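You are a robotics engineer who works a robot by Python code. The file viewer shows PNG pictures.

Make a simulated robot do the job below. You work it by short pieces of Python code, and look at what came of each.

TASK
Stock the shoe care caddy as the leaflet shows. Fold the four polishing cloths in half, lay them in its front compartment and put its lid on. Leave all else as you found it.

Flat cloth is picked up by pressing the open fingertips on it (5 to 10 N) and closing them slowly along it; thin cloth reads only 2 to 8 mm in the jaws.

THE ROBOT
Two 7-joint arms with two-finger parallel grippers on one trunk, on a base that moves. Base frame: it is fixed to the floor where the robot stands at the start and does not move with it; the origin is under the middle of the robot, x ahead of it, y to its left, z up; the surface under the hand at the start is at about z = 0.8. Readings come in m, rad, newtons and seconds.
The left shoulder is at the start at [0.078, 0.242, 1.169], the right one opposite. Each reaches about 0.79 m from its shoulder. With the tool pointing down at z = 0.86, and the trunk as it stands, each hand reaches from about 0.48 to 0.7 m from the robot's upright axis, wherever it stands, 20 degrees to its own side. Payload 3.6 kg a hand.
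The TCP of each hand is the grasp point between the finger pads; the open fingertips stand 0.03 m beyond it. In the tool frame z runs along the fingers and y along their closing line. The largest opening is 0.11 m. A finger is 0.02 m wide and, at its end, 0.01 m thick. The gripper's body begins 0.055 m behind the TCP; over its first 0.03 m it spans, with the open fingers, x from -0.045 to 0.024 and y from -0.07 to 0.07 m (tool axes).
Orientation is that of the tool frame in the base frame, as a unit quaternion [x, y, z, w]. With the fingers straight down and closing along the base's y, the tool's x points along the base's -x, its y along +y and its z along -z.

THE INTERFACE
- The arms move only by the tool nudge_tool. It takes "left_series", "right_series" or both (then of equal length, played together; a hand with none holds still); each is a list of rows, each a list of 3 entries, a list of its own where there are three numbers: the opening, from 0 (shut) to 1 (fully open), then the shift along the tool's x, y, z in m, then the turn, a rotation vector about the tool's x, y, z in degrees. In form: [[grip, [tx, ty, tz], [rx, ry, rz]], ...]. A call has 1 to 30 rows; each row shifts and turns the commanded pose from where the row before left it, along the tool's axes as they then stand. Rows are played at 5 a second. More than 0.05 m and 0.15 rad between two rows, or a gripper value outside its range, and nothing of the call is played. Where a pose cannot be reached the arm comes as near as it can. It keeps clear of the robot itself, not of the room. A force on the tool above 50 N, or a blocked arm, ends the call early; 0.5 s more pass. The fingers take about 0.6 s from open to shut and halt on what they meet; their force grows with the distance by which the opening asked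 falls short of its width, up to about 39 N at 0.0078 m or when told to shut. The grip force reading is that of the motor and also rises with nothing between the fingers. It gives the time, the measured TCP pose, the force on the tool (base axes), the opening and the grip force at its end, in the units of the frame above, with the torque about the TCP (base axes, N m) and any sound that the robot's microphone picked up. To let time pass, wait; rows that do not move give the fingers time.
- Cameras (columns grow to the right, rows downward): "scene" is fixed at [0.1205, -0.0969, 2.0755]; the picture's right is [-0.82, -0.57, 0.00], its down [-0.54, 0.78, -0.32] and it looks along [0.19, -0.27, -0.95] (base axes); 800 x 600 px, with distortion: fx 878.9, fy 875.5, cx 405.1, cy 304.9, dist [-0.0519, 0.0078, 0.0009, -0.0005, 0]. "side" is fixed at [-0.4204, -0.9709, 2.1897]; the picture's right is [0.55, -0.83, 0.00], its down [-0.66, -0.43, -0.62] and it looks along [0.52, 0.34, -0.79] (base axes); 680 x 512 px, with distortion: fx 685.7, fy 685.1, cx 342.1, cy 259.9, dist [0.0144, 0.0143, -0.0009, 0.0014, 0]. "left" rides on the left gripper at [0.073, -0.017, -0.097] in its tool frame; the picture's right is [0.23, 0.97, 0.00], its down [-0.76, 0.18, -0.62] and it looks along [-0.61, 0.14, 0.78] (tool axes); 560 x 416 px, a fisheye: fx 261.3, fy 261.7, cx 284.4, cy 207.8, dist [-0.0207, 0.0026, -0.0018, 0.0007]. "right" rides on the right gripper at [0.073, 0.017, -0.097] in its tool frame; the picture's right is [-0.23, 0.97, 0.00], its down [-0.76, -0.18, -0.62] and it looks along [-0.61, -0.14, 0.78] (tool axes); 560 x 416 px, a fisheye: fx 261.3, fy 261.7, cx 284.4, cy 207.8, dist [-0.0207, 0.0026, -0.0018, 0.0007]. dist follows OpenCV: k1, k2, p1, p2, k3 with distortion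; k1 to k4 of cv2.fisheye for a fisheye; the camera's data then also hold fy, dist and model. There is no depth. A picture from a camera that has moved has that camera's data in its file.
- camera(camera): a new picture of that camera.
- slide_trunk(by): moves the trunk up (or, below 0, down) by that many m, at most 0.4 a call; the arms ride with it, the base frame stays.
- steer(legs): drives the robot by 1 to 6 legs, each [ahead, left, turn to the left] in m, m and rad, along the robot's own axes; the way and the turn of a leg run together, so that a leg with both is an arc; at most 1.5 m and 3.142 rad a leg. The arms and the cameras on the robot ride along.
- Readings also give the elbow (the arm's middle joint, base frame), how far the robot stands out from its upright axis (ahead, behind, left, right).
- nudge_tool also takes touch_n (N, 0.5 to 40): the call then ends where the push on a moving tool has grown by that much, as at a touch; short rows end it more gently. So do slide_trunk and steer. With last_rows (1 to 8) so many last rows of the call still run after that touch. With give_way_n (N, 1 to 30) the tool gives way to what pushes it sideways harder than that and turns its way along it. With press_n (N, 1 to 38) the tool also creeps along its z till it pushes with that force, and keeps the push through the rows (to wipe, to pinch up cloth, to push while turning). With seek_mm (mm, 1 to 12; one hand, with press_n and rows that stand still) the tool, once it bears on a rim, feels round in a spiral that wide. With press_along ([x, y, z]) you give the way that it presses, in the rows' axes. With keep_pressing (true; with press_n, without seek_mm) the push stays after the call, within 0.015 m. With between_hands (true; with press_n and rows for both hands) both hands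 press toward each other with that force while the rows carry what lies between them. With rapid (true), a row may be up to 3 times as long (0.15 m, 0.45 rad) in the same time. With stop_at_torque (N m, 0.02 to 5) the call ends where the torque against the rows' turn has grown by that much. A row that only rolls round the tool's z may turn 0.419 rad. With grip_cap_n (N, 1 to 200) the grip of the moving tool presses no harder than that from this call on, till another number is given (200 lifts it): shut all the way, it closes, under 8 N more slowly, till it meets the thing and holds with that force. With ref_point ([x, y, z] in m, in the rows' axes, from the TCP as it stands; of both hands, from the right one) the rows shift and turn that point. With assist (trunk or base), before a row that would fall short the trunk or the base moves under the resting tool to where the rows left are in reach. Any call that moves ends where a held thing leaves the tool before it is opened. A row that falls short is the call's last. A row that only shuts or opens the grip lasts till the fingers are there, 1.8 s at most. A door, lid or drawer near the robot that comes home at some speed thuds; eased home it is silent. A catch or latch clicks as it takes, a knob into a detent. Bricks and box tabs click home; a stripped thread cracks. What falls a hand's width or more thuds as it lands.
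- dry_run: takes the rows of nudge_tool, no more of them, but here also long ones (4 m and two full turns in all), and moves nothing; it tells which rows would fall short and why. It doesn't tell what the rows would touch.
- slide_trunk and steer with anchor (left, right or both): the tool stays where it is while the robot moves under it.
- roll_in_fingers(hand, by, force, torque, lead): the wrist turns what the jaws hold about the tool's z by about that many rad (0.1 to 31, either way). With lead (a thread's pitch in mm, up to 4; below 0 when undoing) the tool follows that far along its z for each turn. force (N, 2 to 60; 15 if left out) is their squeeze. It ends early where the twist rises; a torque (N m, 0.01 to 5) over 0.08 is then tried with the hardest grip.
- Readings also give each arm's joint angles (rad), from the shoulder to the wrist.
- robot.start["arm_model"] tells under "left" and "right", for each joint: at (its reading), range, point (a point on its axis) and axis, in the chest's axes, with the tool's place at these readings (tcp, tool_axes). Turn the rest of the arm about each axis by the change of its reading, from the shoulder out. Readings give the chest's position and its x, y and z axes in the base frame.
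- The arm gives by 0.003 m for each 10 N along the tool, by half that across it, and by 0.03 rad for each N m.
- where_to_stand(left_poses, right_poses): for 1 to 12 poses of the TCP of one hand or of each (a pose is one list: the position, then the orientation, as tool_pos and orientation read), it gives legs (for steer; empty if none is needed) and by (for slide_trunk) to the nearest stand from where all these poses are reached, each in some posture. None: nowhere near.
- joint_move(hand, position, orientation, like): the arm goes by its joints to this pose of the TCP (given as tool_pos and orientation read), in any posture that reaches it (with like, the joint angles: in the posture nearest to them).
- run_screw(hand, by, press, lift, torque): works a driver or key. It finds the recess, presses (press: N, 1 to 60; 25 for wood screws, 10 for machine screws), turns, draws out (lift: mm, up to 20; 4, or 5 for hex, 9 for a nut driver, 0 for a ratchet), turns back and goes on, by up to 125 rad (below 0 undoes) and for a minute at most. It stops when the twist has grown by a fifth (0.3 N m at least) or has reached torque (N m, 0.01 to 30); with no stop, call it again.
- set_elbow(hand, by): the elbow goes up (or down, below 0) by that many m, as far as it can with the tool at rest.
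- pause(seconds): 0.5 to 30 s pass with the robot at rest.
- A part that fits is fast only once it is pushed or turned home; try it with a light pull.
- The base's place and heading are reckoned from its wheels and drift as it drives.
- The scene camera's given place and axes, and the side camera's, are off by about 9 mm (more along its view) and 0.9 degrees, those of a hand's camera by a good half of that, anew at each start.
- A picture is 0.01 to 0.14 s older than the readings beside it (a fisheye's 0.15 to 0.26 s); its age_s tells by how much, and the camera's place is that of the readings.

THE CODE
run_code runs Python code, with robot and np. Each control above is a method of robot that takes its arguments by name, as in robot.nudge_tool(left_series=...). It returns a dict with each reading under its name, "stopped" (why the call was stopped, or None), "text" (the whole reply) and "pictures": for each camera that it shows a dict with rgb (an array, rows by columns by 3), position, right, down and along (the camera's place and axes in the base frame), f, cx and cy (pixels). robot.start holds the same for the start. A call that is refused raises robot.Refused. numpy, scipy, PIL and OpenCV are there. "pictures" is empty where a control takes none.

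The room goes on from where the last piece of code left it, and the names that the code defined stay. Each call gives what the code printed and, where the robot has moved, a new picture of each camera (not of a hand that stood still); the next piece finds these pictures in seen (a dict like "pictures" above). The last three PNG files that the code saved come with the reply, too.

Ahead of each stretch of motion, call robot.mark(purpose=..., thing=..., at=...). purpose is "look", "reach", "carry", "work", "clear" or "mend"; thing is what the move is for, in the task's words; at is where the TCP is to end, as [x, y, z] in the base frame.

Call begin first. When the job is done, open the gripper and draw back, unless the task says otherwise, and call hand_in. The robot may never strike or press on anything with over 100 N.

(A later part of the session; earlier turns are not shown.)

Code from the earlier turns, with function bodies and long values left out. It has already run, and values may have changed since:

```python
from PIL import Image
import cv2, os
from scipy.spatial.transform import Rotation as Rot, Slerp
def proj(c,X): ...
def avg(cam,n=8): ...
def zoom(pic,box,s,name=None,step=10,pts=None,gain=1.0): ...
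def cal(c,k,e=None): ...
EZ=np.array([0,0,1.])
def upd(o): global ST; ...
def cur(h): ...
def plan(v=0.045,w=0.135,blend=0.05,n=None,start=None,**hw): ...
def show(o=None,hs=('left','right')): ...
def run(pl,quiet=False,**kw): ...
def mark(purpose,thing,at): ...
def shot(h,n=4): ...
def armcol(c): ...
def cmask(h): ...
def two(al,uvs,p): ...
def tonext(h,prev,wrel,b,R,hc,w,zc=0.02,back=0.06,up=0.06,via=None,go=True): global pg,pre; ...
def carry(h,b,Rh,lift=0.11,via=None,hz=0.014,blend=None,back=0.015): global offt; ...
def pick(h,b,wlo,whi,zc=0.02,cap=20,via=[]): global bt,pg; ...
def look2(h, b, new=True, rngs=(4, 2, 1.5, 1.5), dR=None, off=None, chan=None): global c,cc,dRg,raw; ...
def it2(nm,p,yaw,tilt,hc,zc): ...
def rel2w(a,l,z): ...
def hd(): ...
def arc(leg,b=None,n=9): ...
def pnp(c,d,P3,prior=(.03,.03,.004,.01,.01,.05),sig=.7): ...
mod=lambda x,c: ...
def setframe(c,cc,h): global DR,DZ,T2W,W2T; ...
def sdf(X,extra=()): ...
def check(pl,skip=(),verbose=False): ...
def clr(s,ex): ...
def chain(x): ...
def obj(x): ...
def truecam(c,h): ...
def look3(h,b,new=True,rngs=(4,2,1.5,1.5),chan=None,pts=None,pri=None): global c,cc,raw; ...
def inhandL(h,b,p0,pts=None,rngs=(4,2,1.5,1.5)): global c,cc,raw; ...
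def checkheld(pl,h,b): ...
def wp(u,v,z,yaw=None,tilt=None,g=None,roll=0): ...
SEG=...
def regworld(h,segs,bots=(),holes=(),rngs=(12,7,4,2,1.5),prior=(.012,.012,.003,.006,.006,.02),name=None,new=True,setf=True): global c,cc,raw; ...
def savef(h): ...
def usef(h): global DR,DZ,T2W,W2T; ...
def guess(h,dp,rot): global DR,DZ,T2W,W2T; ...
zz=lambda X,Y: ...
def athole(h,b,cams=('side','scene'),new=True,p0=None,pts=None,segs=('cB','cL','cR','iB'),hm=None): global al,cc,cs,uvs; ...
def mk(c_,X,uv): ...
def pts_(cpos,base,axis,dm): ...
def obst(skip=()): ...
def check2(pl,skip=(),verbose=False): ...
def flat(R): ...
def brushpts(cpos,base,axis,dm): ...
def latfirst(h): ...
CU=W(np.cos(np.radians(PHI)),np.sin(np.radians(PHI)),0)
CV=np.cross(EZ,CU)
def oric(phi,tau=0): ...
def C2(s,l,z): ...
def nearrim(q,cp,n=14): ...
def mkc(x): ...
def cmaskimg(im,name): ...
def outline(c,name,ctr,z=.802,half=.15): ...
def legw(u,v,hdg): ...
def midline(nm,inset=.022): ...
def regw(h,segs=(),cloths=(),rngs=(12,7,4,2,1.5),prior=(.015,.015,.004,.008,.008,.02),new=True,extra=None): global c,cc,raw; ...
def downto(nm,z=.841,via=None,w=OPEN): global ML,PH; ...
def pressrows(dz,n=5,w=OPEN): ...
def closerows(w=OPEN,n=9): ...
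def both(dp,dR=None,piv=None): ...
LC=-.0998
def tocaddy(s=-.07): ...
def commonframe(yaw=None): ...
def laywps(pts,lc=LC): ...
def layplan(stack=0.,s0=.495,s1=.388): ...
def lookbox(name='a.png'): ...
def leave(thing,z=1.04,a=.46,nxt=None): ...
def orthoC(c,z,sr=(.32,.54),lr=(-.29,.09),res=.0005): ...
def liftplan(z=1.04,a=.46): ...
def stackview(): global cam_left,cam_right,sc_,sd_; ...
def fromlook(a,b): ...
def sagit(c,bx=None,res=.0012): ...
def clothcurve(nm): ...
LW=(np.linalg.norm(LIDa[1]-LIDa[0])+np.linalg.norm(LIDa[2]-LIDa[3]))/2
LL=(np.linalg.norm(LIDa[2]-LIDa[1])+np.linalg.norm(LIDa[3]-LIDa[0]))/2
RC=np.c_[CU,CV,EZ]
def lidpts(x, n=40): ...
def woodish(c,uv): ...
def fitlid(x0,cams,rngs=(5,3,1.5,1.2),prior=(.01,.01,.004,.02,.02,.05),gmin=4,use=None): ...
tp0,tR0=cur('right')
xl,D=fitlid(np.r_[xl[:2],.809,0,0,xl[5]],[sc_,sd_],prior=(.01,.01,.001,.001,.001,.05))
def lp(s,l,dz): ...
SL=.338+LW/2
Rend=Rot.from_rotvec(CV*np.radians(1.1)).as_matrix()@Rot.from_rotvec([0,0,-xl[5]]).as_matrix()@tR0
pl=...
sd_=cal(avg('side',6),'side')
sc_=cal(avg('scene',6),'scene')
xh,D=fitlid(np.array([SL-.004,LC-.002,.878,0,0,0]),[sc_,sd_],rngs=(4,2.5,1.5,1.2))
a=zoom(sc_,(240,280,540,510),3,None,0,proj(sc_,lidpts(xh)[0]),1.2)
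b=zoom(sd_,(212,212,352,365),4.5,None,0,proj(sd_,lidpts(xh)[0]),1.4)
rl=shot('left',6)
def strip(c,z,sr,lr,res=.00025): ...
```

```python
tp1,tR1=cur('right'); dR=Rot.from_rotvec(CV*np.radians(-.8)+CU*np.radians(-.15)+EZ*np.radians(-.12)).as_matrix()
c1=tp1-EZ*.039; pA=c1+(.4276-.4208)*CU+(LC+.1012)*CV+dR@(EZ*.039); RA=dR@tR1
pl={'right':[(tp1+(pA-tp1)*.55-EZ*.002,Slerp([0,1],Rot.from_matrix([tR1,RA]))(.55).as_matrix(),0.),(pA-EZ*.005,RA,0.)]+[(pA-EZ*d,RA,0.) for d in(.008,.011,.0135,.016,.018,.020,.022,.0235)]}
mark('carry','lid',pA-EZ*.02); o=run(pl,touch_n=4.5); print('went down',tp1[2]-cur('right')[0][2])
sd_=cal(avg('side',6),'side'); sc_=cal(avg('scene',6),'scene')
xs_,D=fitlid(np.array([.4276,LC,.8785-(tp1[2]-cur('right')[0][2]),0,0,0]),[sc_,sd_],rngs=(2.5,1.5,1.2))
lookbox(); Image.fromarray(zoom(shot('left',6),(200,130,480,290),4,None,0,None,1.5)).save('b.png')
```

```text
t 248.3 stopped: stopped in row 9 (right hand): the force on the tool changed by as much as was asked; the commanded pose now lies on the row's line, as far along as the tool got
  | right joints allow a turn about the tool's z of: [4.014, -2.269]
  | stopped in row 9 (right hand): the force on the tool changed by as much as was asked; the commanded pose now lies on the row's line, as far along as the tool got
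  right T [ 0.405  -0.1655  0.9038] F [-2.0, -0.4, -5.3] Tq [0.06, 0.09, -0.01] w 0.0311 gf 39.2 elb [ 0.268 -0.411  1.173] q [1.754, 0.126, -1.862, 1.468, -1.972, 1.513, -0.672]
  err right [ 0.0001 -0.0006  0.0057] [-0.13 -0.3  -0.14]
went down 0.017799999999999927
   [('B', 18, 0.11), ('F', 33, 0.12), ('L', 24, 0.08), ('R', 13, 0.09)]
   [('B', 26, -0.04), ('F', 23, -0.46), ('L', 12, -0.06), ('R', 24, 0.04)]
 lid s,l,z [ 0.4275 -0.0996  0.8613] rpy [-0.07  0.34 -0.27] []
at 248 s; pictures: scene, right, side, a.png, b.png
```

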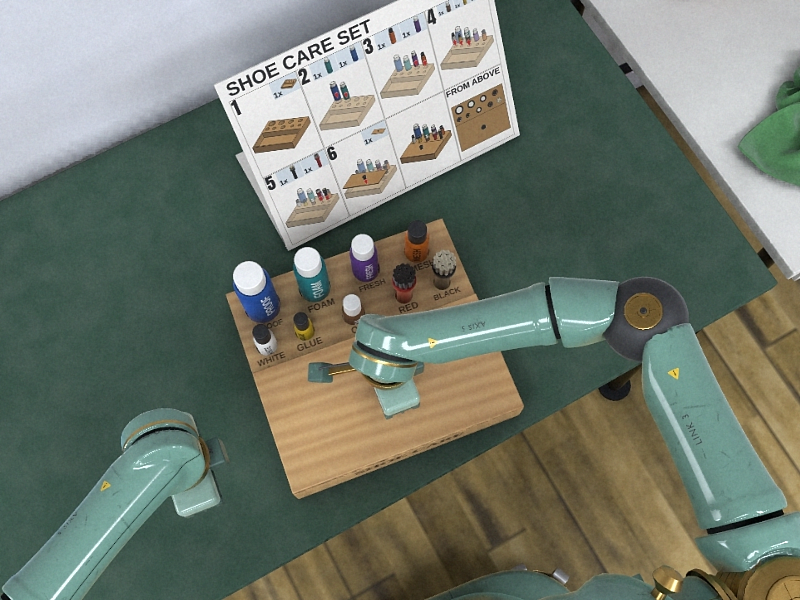

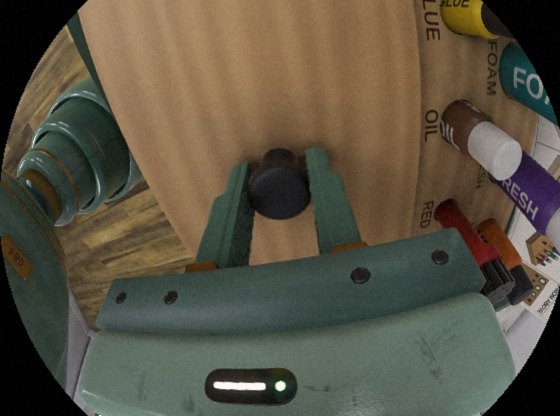

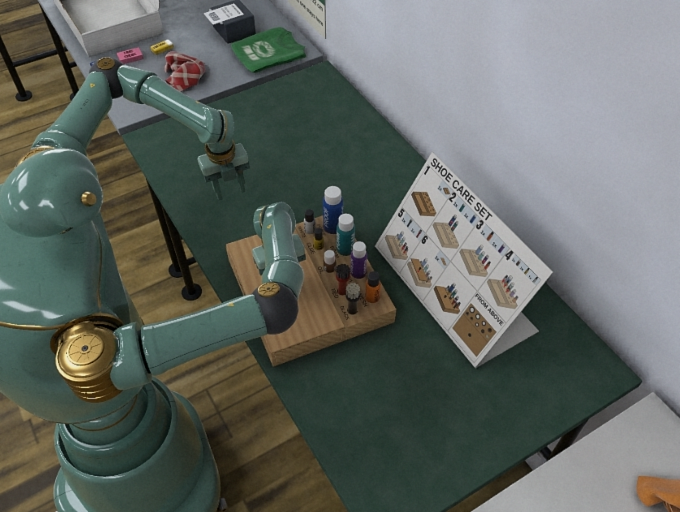

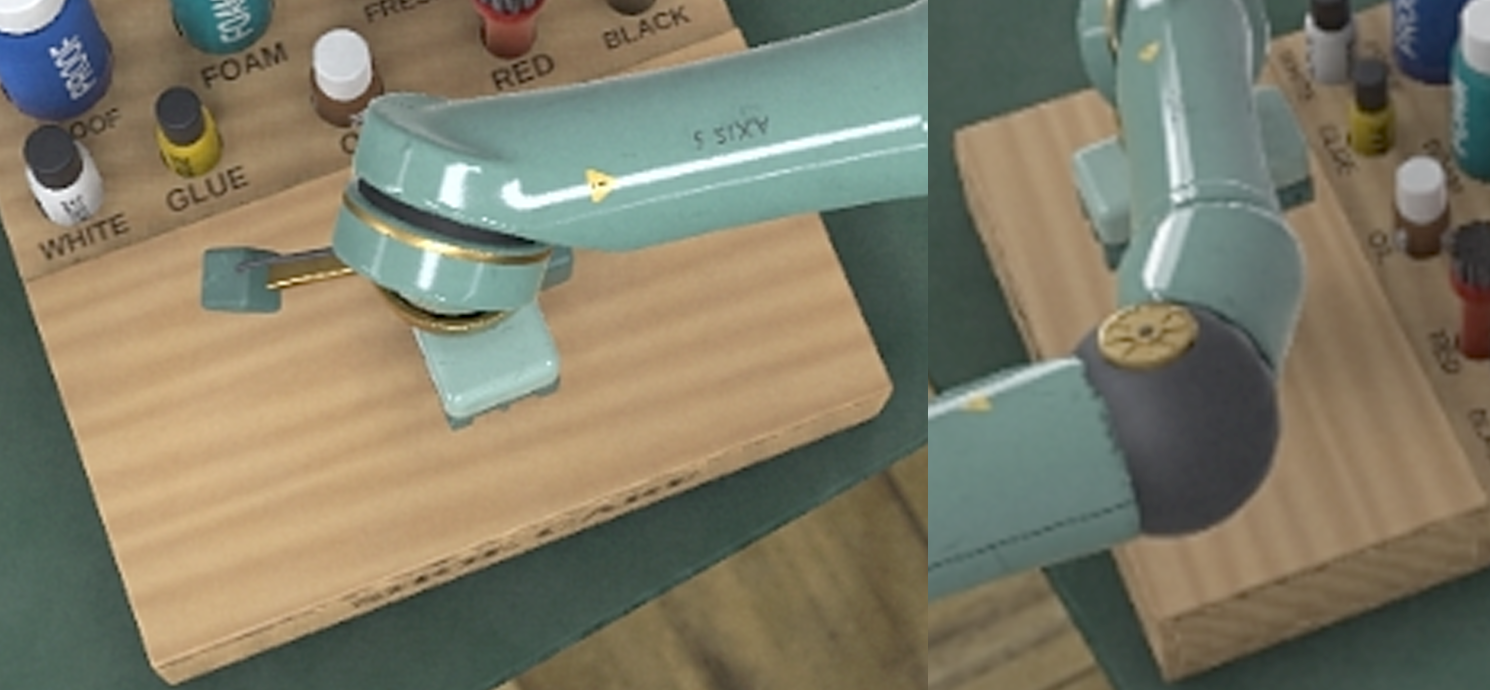

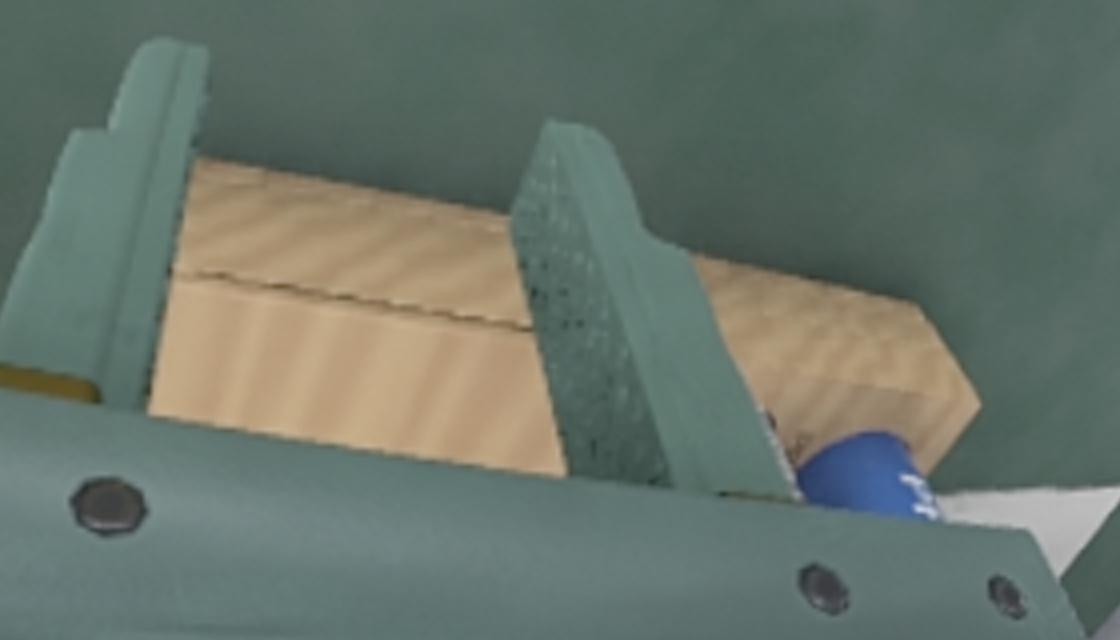

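```python
z_before=cur('right')[0][2]; mark('work','lid',cur('right')[0]-EZ*.002)
o=upd(robot.nudge_tool(right_series=[[0,[0,0,0],[0,0,0]]]*6,press_n=15)); show(o,['right']); print('sank',z_before-cur('right')[0][2])
sd_=cal(avg('side',6),'side'); sc_=cal(avg('scene',6),'scene')
xs_,D=fitlid(np.array([.4276,LC,.8605,0,0,0]),[sc_,sd_],rngs=(2.5,1.5,1.2))
lookbox(); Image.fromarray(zoom(shot('left',6),(200,130,480,290),4,None,0,None,1.5)).save('b.png')
```

```text
t 249.8 stopped: None
  | right joints allow a turn about the tool's z of: [4.014, -2.269]
  right T [ 0.405  -0.1654  0.9024] F [-4.3, -1.1, 11.6] Tq [0.02, 0.0, 0.01] w 0.0311 gf 38.9 elb [ 0.269 -0.411  1.172] q [1.749, 0.124, -1.862, 1.459, -1.97, 1.51, -0.675]
sank 0.0014000000000000679
   [('B', 18, 0.06), ('F', 32, 0.13), ('L', 24, 0.08), ('R', 12, 0.12)]
   [('B', 26, 0.01), ('F', 16, -0.52), ('L', 11, -0.1), ('R', 24, 0.06)]
 lid s,l,z [ 0.4274 -0.0995  0.8602] rpy [-0.24  0.5  -0.31] []
at 250 s; pictures: scene, side, a.png, b.png
```

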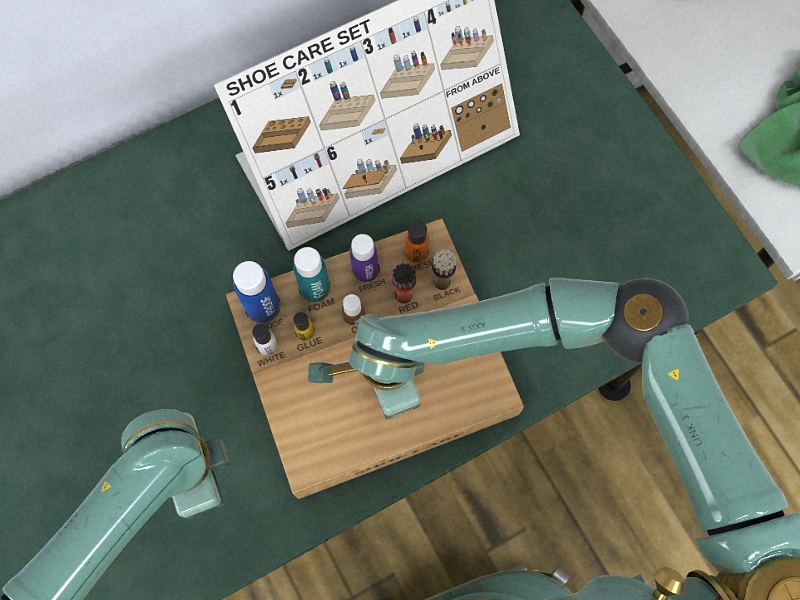

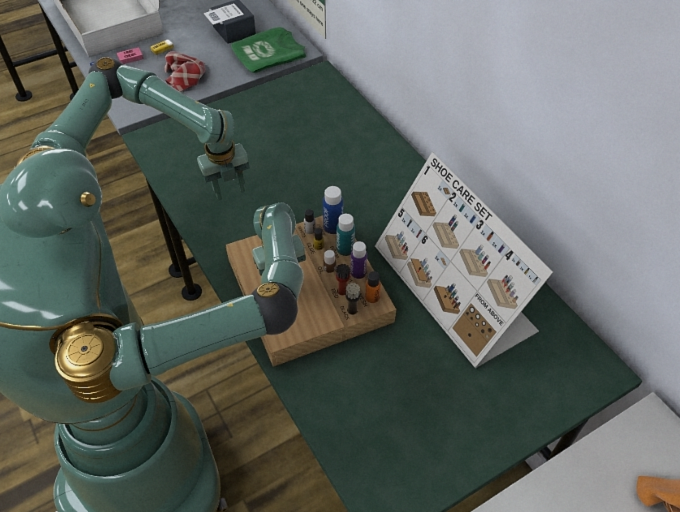

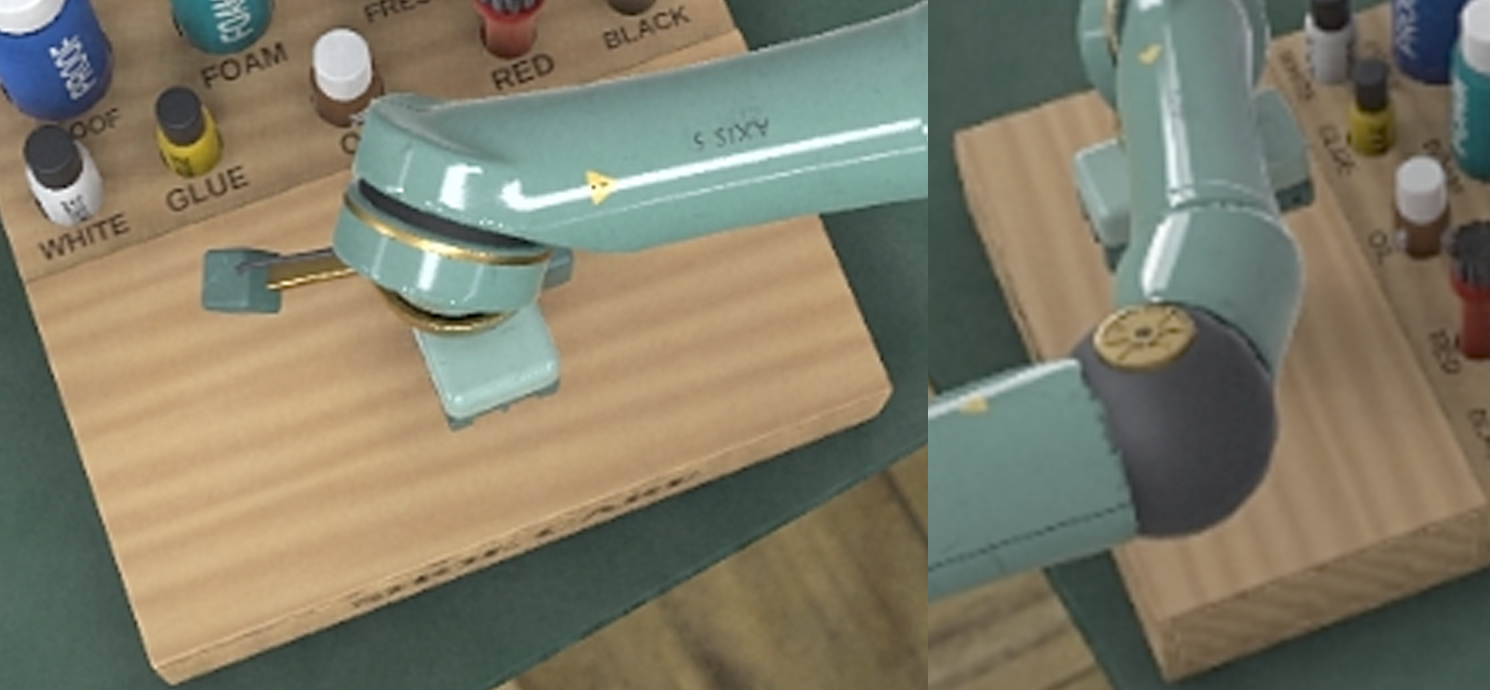

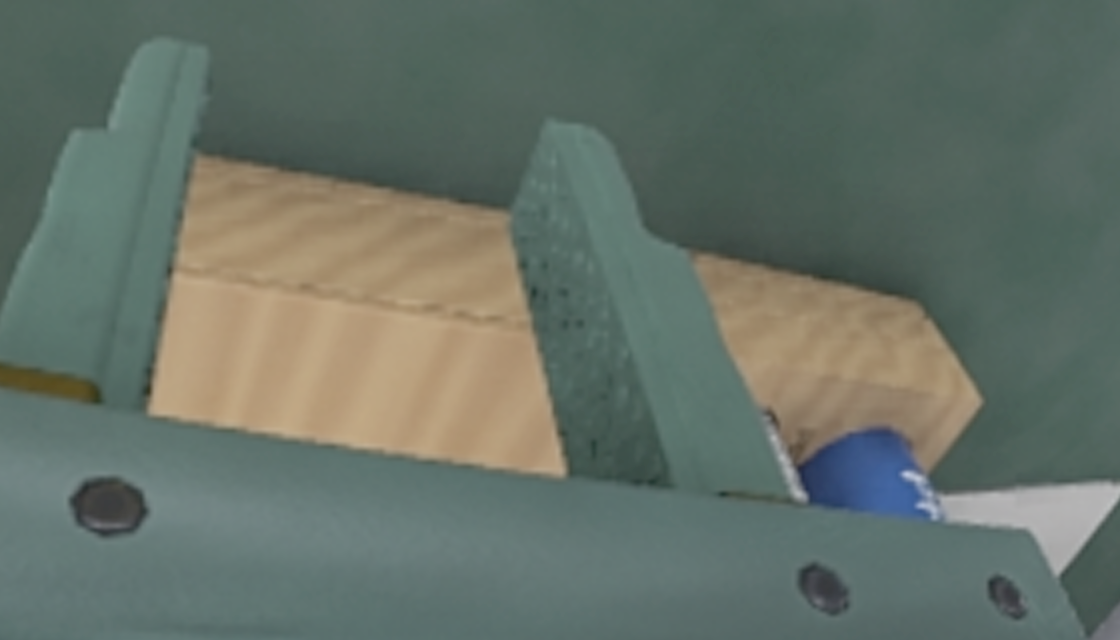

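```python
tp,tR=cur('right'); pe=rel2w(.43,-.30,1.02); mark('clear','lid',pe)
st={'right':(tp+EZ*.003,tR,.055)}
pl=plan(v=.035,blend=.04,start=st,right=[(tp+EZ*.085,tR,.06),(pe,tR,.07)]); pl={'right':[st['right'],st['right']]+pl['right']}
usef('right'); print(check2(pl,skip=('knob',))); run(pl)
sd_=cal(avg('side',6),'side'); sc_=cal(avg('scene',6),'scene')
xs_,D=fitlid(np.array([.4276,LC,.8605,0,0,0]),[sc_,sd_],rngs=(2.5,1.5,1.2))
a=zoom(sc_,(205,0,555,510),1.9,None,0,None,1.15); b=zoom(sd_,(210,160,420,375),4.5,None,0,None,1.4); n=min(len(a),len(b)); Image.fromarray(np.hstack([a[:n],b[:n]])).save('a.png')
```

```text
check right 15 rows; near {} ik err 0.0000 margin 0.44
0.056
t 253.2 stopped: None
  | right joints allow a turn about the tool's z of: [4.363, -1.745]
  right T [ 0.2993 -0.4648  1.0138] F [-0.2, -0.1, 0.6] Tq [0.0, -0.03, 0.0] w 0.068 gf 0.0 elb [ 0.067 -0.643  1.23 ] q [2.168, 1.124, -1.99, 2.082, -1.962, 1.737, -1.189]
  err right [ 0.0004 -0.0002 -0.0062] [-0.15 -0.21  0.15]
   [('B', 40, 0.01), ('F', 35, 0.3), ('L', 24, 0.07), ('R', 24, 0.02)]
   [('B', 40, 0.09), ('F', 29, -0.33), ('L', 24, -0.03), ('R', 4, 0.27)]
 lid s,l,z [ 0.4273 -0.0995  0.8603] rpy [-0.03  0.47 -0.29] []
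at 253 s; pictures: scene, right, side, a.png
```

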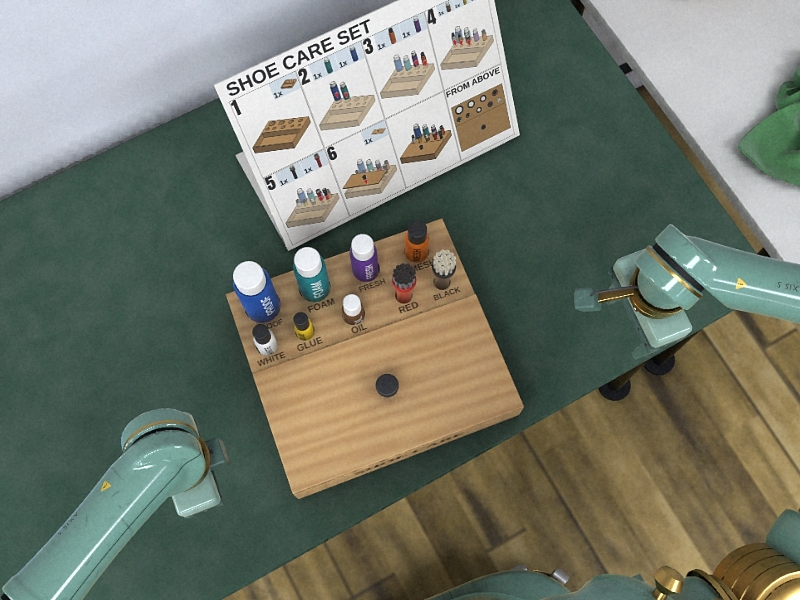

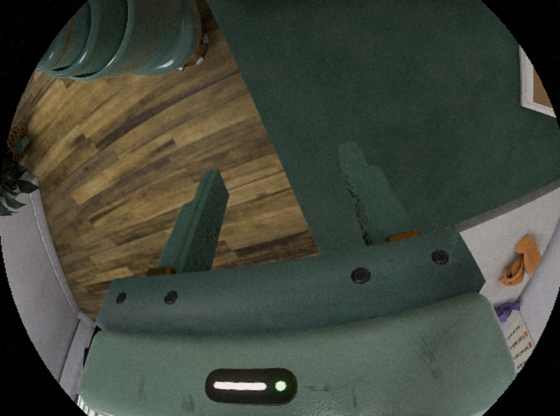

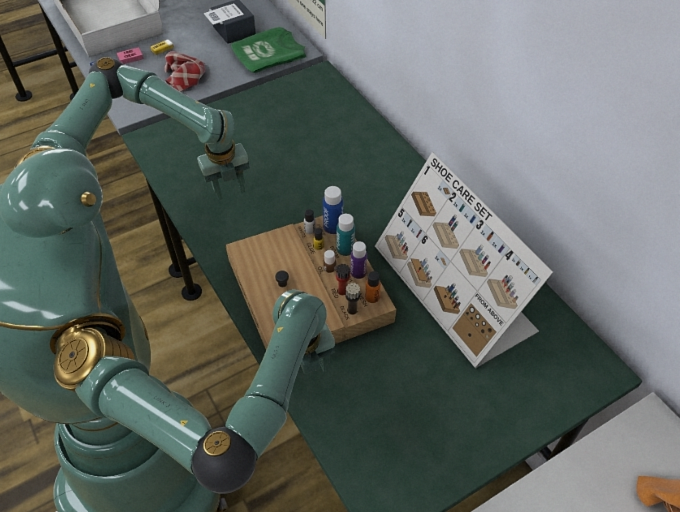

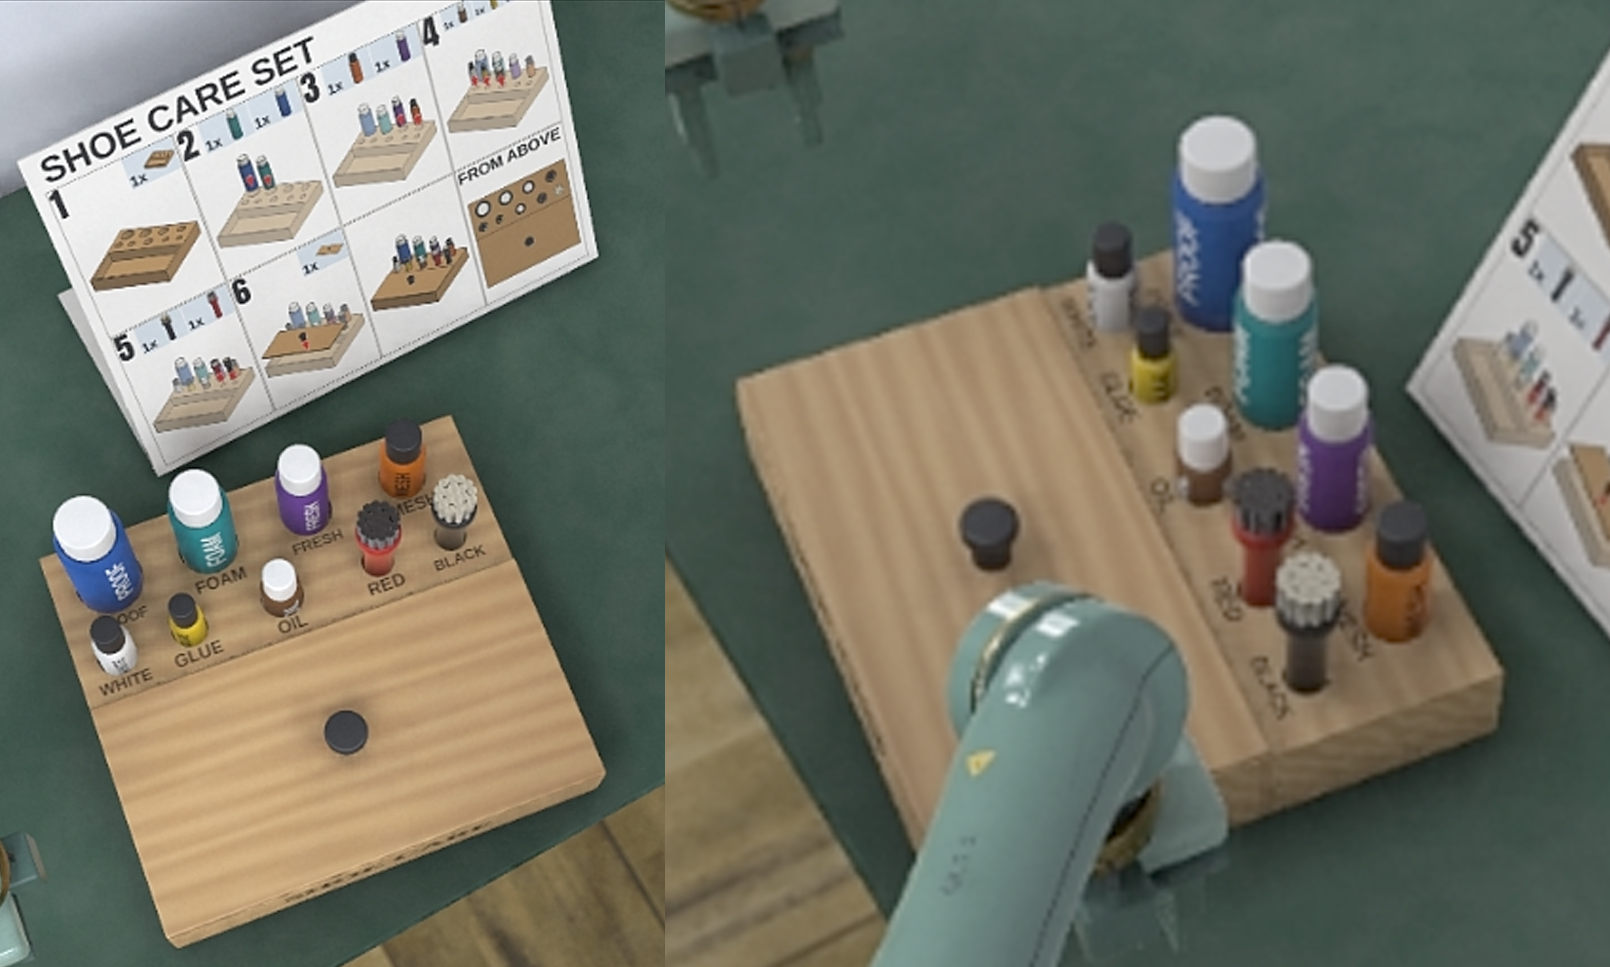

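```python
r=[]
for cam in('scene','side'):
    a=robot.start['pictures'][cam]['rgb']; b=avg(cam,2)['rgb'].astype(np.uint8); r.append(np.hstack([cv2.resize(x,(760,570)) for x in(a,b)]))
Image.fromarray(np.vstack(r)).save('a.png')
```

```text
at 253 s; pictures: a.png
```

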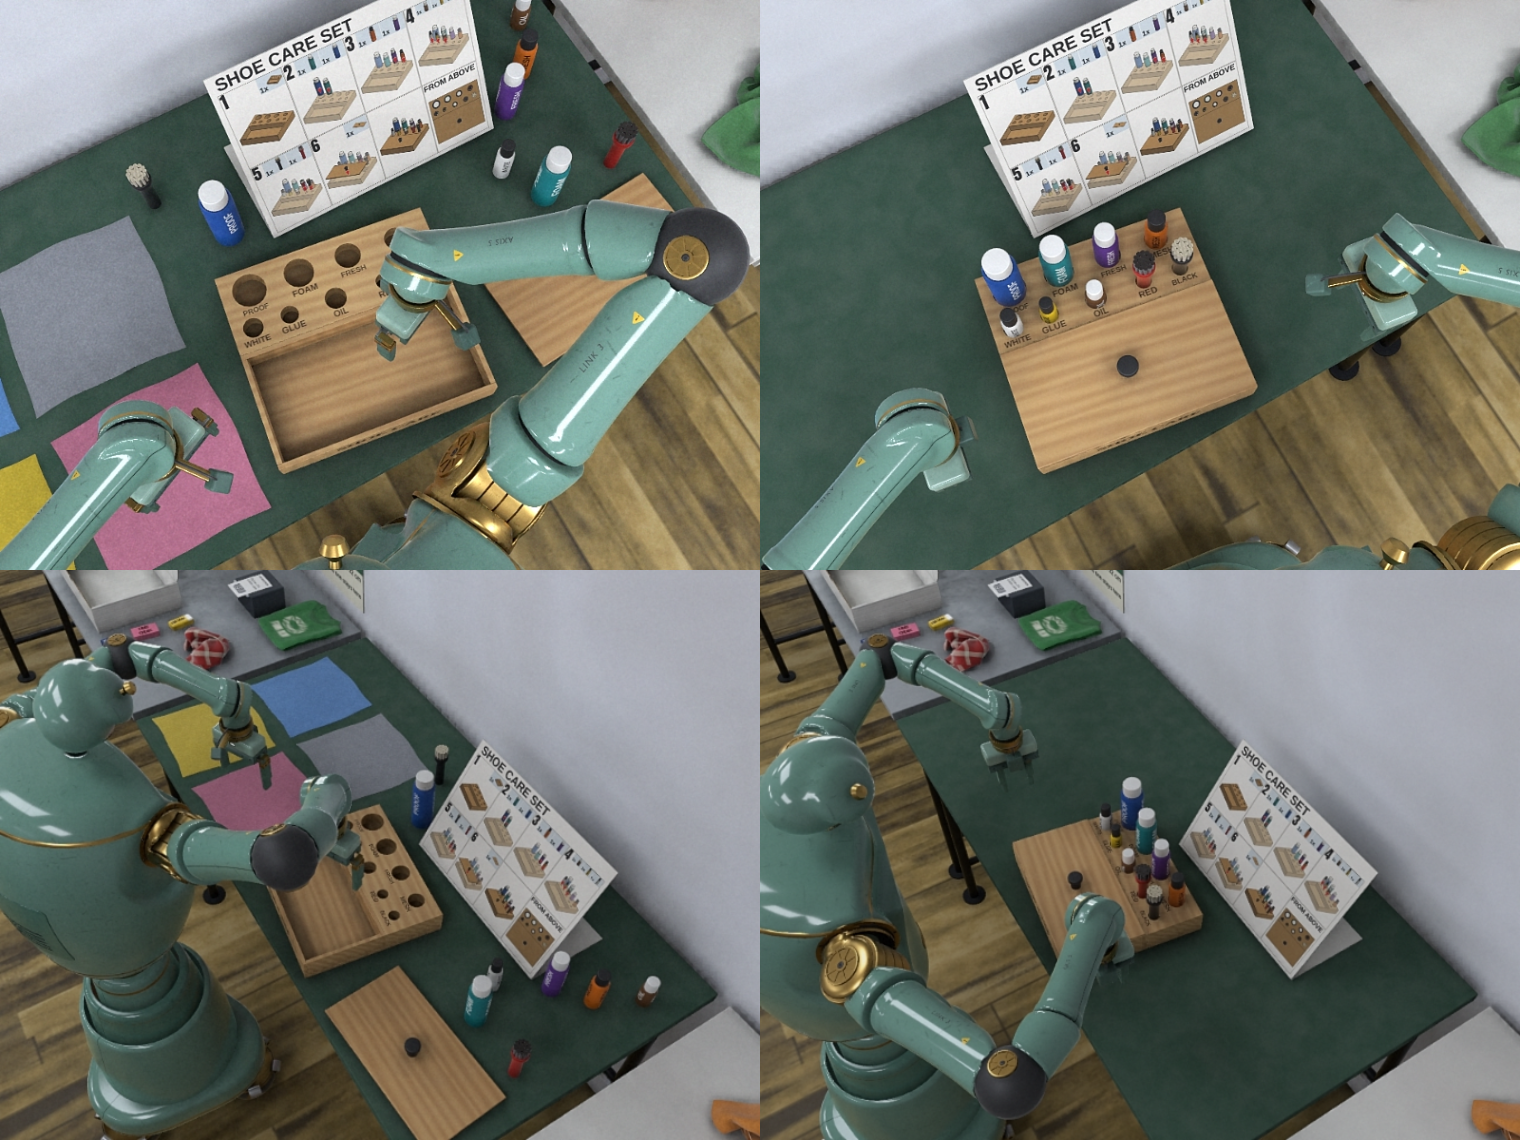

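Request:
hand_in()

```text
Handed in.
```

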